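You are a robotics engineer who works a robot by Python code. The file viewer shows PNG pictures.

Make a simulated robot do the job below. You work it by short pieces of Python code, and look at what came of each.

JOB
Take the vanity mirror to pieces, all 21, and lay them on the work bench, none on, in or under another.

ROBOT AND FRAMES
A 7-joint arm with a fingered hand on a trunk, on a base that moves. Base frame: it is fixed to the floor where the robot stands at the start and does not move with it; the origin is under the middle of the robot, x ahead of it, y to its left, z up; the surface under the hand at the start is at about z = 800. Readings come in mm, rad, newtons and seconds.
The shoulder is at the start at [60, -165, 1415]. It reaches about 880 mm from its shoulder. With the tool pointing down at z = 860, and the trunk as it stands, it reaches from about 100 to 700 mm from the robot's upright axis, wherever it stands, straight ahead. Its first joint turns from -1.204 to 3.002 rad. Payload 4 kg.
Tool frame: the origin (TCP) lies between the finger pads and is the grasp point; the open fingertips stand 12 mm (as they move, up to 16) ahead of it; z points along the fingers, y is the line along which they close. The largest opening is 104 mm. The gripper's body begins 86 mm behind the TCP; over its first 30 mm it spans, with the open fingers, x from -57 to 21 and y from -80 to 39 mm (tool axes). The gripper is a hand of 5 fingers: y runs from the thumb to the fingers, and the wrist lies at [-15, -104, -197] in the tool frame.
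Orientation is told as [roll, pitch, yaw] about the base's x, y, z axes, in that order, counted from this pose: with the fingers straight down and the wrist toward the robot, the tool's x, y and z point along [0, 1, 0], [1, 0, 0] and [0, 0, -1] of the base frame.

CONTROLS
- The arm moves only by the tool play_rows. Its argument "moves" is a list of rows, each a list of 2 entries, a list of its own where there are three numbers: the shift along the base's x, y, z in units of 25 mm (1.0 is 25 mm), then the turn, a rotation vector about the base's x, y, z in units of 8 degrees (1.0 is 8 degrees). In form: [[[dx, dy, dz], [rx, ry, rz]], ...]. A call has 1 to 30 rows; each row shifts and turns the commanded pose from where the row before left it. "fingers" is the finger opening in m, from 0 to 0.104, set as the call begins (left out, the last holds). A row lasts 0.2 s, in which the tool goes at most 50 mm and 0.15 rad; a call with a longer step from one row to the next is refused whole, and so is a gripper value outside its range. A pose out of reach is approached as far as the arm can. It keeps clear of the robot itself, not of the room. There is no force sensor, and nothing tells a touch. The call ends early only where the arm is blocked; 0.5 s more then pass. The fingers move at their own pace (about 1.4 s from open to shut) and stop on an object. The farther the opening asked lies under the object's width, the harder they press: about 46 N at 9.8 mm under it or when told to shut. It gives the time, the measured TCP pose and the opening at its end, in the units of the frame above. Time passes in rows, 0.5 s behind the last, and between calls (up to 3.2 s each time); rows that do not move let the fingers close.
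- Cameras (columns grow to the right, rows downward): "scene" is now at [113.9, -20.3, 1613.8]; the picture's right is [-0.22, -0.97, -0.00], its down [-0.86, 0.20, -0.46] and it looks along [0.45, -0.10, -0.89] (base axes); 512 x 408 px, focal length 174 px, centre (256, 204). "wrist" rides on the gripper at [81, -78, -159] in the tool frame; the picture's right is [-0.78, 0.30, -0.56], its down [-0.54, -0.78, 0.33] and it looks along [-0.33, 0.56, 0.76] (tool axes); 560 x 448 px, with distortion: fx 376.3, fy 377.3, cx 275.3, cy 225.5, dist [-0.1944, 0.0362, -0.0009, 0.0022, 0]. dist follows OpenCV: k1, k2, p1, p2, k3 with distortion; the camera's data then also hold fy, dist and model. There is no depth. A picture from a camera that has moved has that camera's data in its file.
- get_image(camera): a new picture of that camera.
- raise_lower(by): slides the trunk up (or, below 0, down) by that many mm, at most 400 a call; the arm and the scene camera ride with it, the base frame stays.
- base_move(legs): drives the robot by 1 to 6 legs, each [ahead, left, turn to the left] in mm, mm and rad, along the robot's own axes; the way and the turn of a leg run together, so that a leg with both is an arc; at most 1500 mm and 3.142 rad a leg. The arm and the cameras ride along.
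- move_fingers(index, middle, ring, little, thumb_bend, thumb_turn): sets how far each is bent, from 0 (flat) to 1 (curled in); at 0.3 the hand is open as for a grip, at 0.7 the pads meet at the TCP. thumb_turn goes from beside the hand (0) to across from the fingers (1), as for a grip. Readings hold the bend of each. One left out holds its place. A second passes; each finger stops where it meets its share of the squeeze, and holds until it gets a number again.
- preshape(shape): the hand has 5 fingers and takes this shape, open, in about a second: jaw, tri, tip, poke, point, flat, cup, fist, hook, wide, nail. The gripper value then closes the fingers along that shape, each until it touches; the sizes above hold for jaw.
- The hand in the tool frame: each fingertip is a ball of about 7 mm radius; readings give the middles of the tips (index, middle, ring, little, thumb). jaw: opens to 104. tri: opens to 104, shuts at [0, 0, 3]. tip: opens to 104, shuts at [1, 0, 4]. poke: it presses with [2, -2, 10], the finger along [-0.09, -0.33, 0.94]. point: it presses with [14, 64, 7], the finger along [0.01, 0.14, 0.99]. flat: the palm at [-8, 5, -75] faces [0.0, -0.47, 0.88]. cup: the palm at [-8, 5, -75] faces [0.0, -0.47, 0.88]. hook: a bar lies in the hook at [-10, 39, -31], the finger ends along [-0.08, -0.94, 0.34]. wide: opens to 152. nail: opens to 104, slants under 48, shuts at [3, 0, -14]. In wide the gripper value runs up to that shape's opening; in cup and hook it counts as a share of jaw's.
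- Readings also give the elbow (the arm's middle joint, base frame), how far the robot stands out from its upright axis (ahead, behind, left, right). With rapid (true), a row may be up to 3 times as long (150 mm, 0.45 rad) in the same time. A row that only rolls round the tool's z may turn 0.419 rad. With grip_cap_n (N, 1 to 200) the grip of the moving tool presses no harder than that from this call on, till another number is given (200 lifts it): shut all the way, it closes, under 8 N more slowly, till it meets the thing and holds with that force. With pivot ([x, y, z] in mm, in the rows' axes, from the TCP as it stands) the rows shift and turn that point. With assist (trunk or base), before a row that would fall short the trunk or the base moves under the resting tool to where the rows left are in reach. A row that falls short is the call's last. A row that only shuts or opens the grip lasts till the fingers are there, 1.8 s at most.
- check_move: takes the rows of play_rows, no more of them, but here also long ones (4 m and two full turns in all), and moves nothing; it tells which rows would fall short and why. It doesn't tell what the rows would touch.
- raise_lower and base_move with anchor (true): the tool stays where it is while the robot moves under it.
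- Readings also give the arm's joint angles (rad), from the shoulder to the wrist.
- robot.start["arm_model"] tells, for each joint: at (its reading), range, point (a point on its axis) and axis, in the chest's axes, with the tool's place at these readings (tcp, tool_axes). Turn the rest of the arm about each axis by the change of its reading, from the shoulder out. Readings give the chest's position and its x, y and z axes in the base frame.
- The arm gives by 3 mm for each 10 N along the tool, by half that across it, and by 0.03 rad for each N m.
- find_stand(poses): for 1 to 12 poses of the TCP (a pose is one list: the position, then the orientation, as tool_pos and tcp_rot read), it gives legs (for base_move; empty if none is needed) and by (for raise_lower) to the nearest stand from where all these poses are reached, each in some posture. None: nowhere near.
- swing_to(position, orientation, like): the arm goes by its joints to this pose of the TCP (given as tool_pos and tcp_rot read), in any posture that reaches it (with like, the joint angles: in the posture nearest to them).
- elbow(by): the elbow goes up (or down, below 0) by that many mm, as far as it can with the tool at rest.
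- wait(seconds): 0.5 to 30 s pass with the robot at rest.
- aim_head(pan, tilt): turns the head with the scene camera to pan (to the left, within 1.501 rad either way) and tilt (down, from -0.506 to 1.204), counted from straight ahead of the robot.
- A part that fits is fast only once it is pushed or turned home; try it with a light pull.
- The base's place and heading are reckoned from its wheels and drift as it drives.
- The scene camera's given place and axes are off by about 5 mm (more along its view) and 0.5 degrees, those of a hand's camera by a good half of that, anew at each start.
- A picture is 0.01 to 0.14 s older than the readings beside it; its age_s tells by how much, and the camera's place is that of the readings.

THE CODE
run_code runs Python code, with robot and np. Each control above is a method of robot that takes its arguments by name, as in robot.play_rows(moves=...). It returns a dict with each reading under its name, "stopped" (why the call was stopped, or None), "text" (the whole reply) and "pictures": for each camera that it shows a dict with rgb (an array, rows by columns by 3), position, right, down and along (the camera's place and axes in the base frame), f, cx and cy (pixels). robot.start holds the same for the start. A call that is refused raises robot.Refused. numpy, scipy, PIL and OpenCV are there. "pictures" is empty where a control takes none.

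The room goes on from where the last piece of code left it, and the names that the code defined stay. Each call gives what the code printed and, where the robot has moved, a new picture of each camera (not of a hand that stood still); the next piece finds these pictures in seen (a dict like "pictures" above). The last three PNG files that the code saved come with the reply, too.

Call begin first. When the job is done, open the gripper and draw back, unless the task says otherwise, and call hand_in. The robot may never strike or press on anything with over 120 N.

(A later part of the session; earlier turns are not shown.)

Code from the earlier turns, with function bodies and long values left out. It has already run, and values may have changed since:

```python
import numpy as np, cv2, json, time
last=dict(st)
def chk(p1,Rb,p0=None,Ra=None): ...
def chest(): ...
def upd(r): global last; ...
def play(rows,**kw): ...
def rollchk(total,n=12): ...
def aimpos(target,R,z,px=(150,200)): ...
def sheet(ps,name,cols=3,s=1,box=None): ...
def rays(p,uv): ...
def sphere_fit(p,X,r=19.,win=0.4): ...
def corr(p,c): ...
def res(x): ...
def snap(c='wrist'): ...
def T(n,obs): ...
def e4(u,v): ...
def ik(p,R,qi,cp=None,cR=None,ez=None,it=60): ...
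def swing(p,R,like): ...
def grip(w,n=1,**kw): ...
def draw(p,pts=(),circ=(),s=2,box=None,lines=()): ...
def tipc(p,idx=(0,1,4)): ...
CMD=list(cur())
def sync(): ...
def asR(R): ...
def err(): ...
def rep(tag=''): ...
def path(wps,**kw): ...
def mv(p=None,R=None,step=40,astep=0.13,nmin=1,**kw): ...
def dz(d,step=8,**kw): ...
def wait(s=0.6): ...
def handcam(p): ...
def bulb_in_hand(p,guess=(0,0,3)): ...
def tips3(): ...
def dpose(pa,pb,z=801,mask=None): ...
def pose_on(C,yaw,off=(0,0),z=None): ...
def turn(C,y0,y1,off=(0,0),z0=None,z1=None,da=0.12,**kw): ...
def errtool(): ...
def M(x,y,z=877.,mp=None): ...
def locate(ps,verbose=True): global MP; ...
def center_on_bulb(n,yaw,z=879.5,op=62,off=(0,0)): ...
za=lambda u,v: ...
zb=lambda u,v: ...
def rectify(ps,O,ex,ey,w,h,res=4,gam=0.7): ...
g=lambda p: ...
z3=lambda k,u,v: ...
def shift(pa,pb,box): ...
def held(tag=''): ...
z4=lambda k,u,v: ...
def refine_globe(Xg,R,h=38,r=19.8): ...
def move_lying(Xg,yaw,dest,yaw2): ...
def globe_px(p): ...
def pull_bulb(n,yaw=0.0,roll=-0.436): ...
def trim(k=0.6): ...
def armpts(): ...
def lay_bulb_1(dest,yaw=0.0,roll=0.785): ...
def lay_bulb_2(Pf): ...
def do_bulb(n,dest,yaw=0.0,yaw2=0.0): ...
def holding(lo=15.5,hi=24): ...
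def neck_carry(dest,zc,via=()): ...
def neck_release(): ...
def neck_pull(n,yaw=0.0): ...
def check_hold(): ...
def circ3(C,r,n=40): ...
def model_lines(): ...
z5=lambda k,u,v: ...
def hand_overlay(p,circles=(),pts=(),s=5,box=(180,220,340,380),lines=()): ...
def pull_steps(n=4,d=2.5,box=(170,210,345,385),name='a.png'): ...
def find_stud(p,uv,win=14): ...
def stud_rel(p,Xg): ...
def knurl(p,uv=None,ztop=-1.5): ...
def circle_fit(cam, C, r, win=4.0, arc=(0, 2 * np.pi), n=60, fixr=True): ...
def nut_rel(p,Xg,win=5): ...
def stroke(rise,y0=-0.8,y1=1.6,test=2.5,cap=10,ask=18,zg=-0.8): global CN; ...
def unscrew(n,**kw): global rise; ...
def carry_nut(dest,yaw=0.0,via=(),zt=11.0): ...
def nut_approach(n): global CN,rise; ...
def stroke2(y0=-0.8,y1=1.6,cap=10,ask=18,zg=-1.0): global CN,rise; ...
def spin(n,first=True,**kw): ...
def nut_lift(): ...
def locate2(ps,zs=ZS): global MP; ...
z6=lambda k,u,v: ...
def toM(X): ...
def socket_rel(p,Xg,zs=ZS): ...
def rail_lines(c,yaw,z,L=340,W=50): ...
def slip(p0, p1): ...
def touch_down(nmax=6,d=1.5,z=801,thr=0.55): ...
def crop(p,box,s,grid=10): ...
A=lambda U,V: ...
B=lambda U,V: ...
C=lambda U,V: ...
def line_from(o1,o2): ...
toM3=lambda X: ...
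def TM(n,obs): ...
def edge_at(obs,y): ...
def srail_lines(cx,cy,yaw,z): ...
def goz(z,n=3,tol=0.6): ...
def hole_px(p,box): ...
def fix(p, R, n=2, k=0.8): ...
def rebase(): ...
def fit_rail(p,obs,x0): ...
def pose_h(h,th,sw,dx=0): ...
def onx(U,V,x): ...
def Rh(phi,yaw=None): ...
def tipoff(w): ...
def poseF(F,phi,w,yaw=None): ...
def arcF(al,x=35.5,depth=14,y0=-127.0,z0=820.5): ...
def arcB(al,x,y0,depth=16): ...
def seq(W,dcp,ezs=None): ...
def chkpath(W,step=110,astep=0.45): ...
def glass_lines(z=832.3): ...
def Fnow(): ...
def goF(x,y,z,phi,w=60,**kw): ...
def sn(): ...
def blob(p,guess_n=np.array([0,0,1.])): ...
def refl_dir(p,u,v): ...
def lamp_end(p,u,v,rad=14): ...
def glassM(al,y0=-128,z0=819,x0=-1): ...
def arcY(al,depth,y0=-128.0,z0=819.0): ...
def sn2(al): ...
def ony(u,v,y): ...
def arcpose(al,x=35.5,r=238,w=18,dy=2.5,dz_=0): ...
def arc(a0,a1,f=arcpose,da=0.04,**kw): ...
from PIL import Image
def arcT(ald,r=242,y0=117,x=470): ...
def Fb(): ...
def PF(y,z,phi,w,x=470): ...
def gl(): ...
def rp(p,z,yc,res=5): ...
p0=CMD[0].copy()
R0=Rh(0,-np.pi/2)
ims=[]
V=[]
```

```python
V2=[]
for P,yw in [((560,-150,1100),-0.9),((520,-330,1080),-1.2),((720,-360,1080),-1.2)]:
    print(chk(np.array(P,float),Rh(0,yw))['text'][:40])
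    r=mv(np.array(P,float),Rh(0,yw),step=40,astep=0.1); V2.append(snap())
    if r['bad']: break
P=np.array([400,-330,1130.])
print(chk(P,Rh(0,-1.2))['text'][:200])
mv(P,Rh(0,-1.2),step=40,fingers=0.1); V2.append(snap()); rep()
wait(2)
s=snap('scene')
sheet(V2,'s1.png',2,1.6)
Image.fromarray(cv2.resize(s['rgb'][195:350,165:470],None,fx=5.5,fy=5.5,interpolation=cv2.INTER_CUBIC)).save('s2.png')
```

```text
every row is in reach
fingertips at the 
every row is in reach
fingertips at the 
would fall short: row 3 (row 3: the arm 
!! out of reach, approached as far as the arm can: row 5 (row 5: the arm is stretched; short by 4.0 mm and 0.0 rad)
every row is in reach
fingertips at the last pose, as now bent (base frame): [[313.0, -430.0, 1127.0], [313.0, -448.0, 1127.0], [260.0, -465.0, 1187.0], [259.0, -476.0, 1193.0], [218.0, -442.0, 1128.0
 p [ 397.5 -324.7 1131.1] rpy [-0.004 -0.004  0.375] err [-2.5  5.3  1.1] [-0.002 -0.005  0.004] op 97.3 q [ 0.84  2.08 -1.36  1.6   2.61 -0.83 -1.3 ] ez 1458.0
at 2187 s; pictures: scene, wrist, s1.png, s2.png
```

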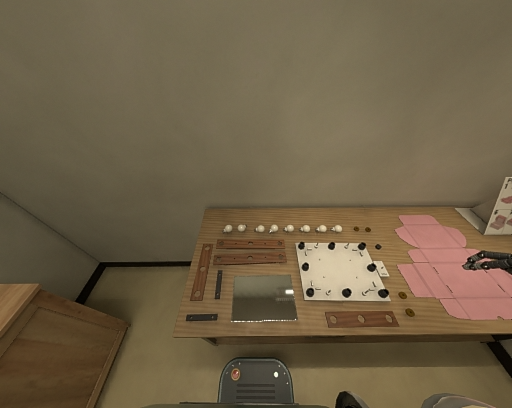

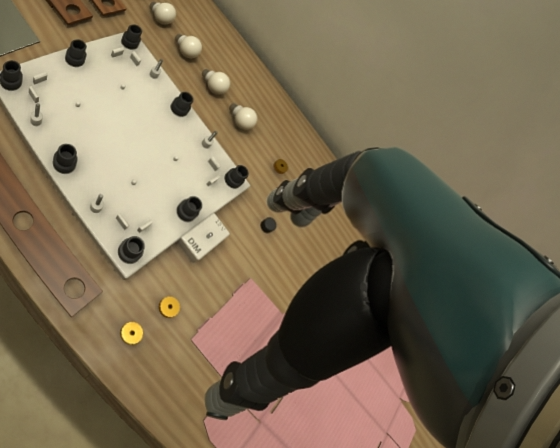

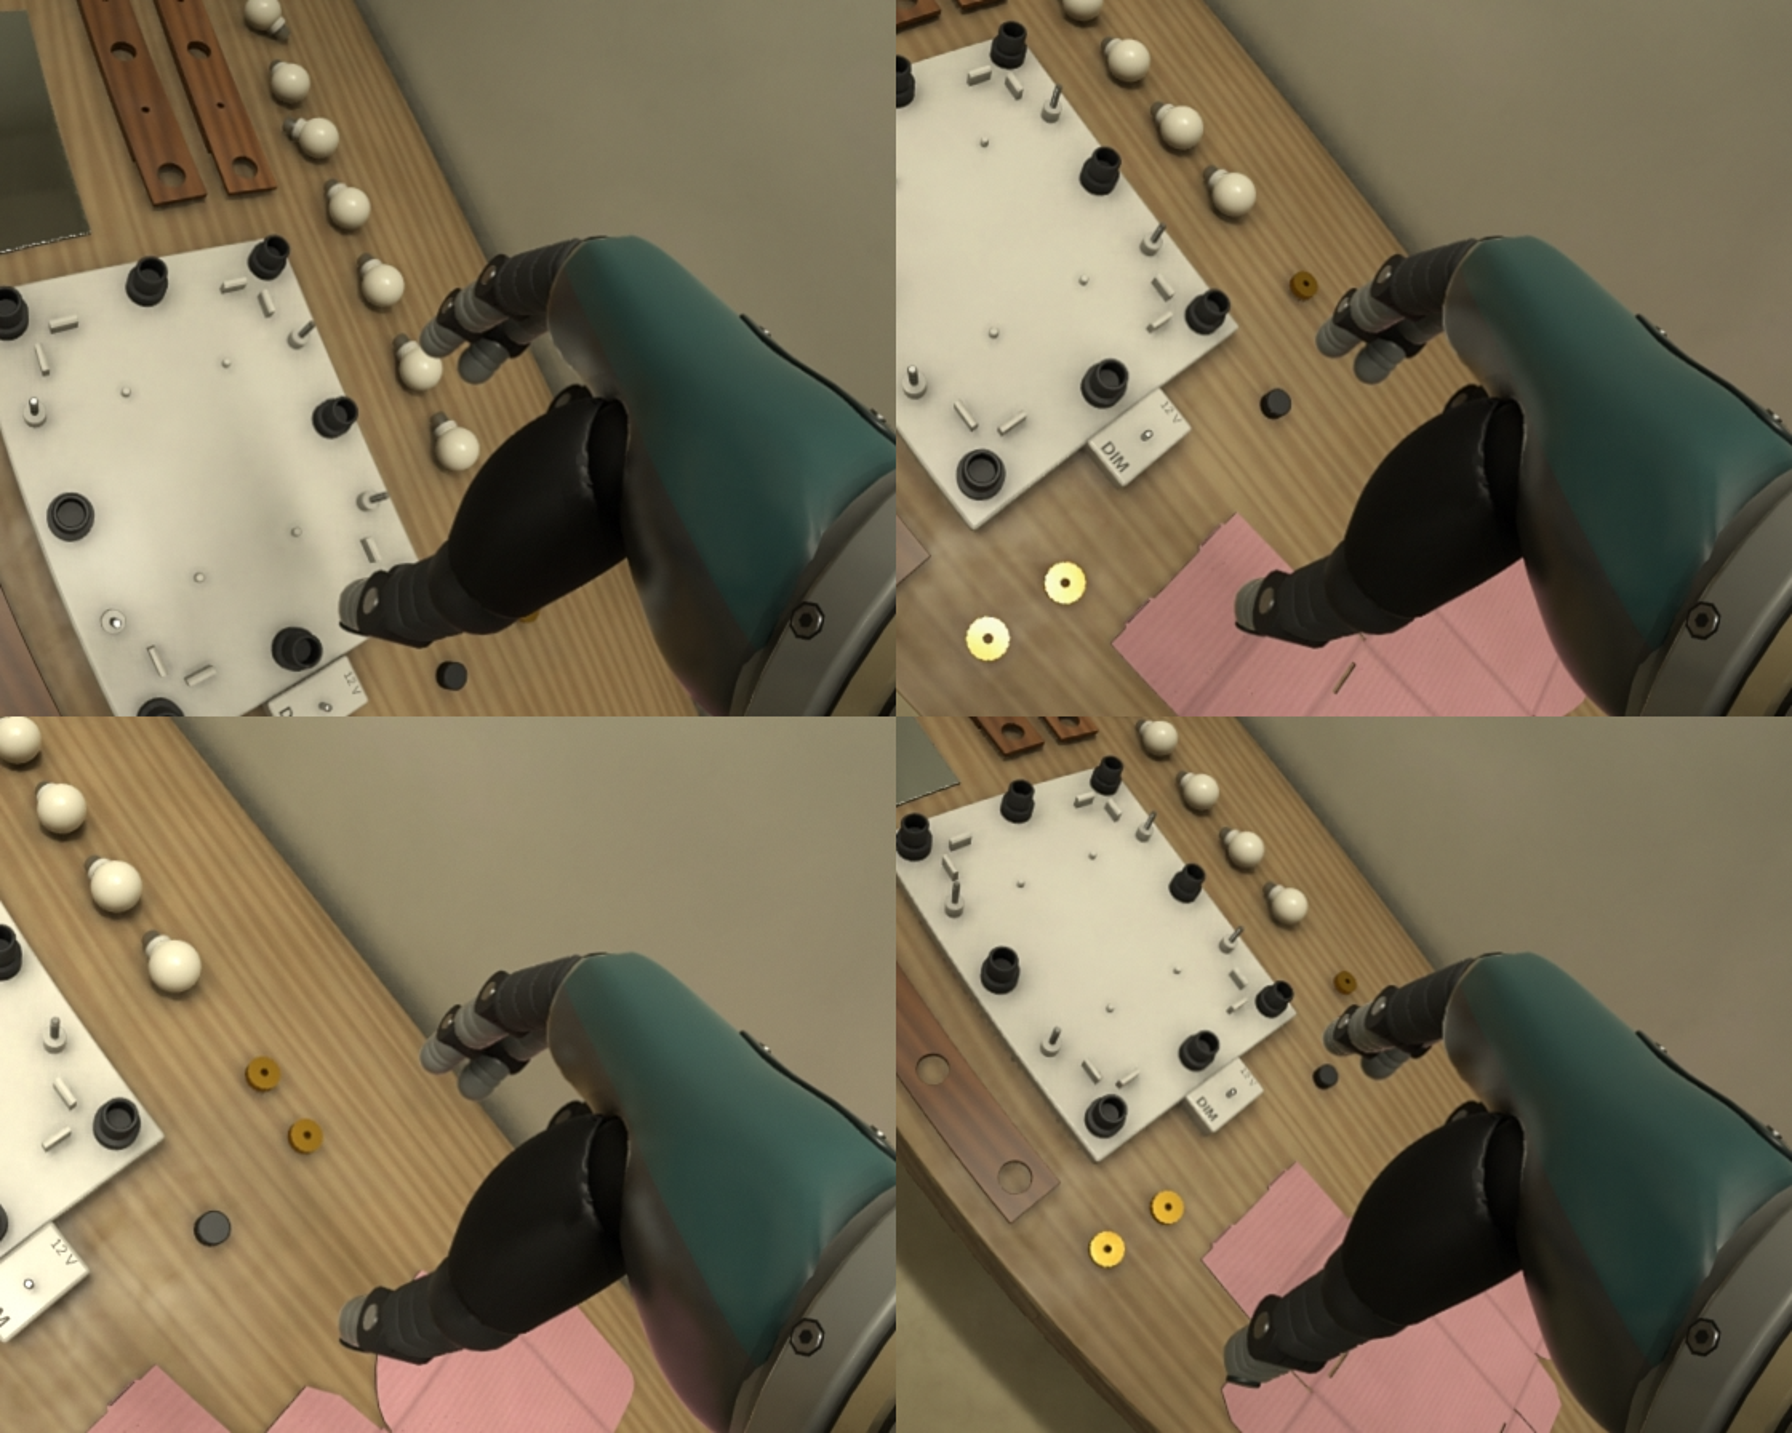

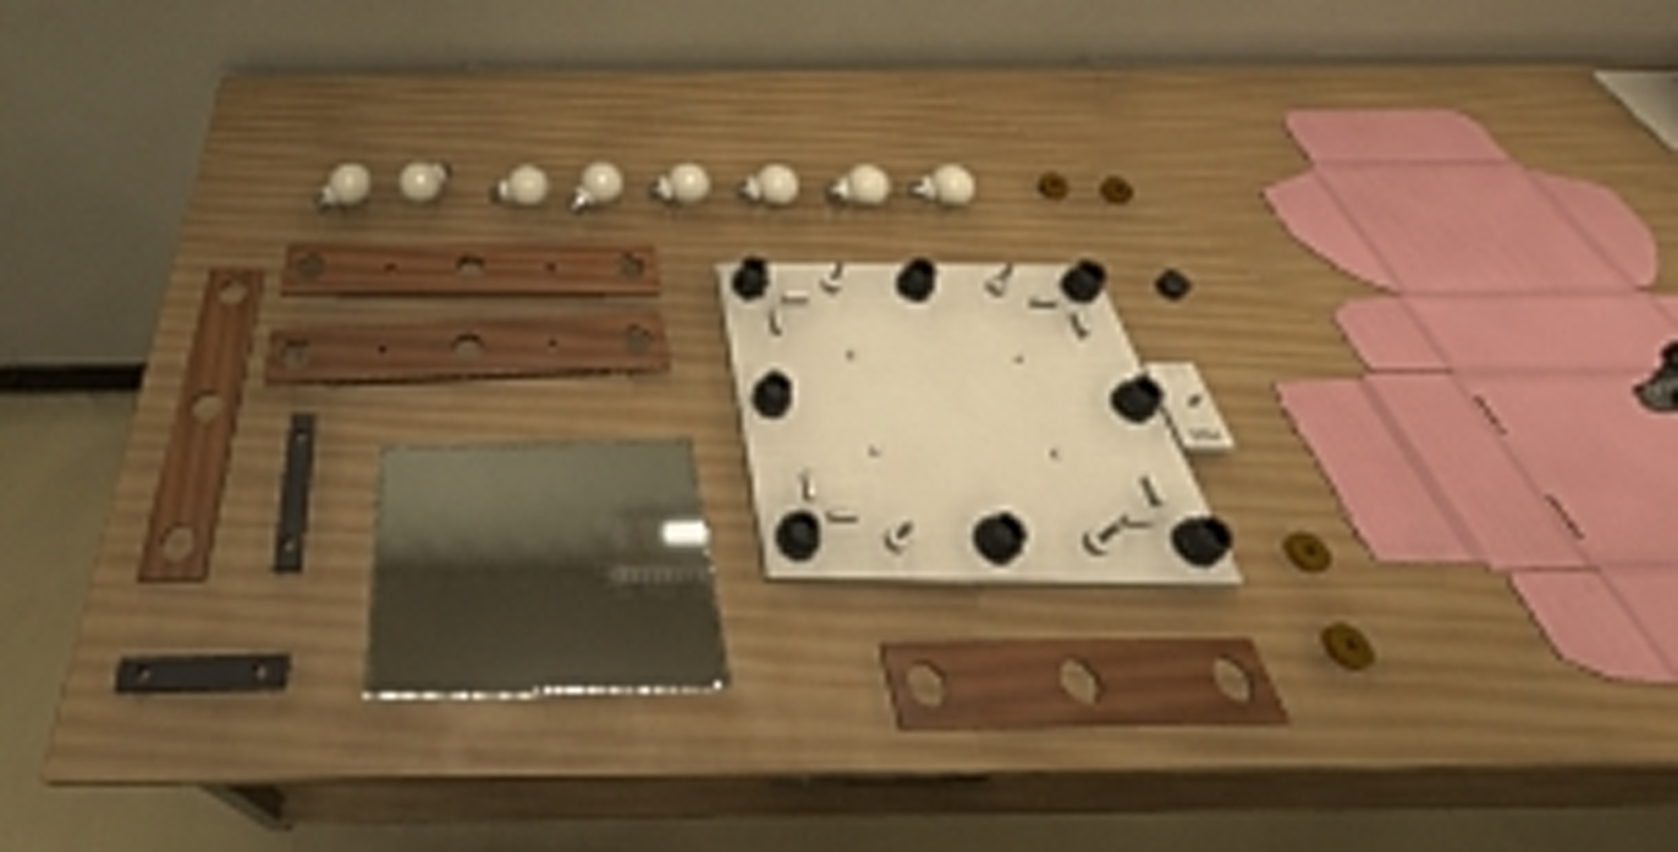

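Request:
hand_in()

```text
Handed in.
```

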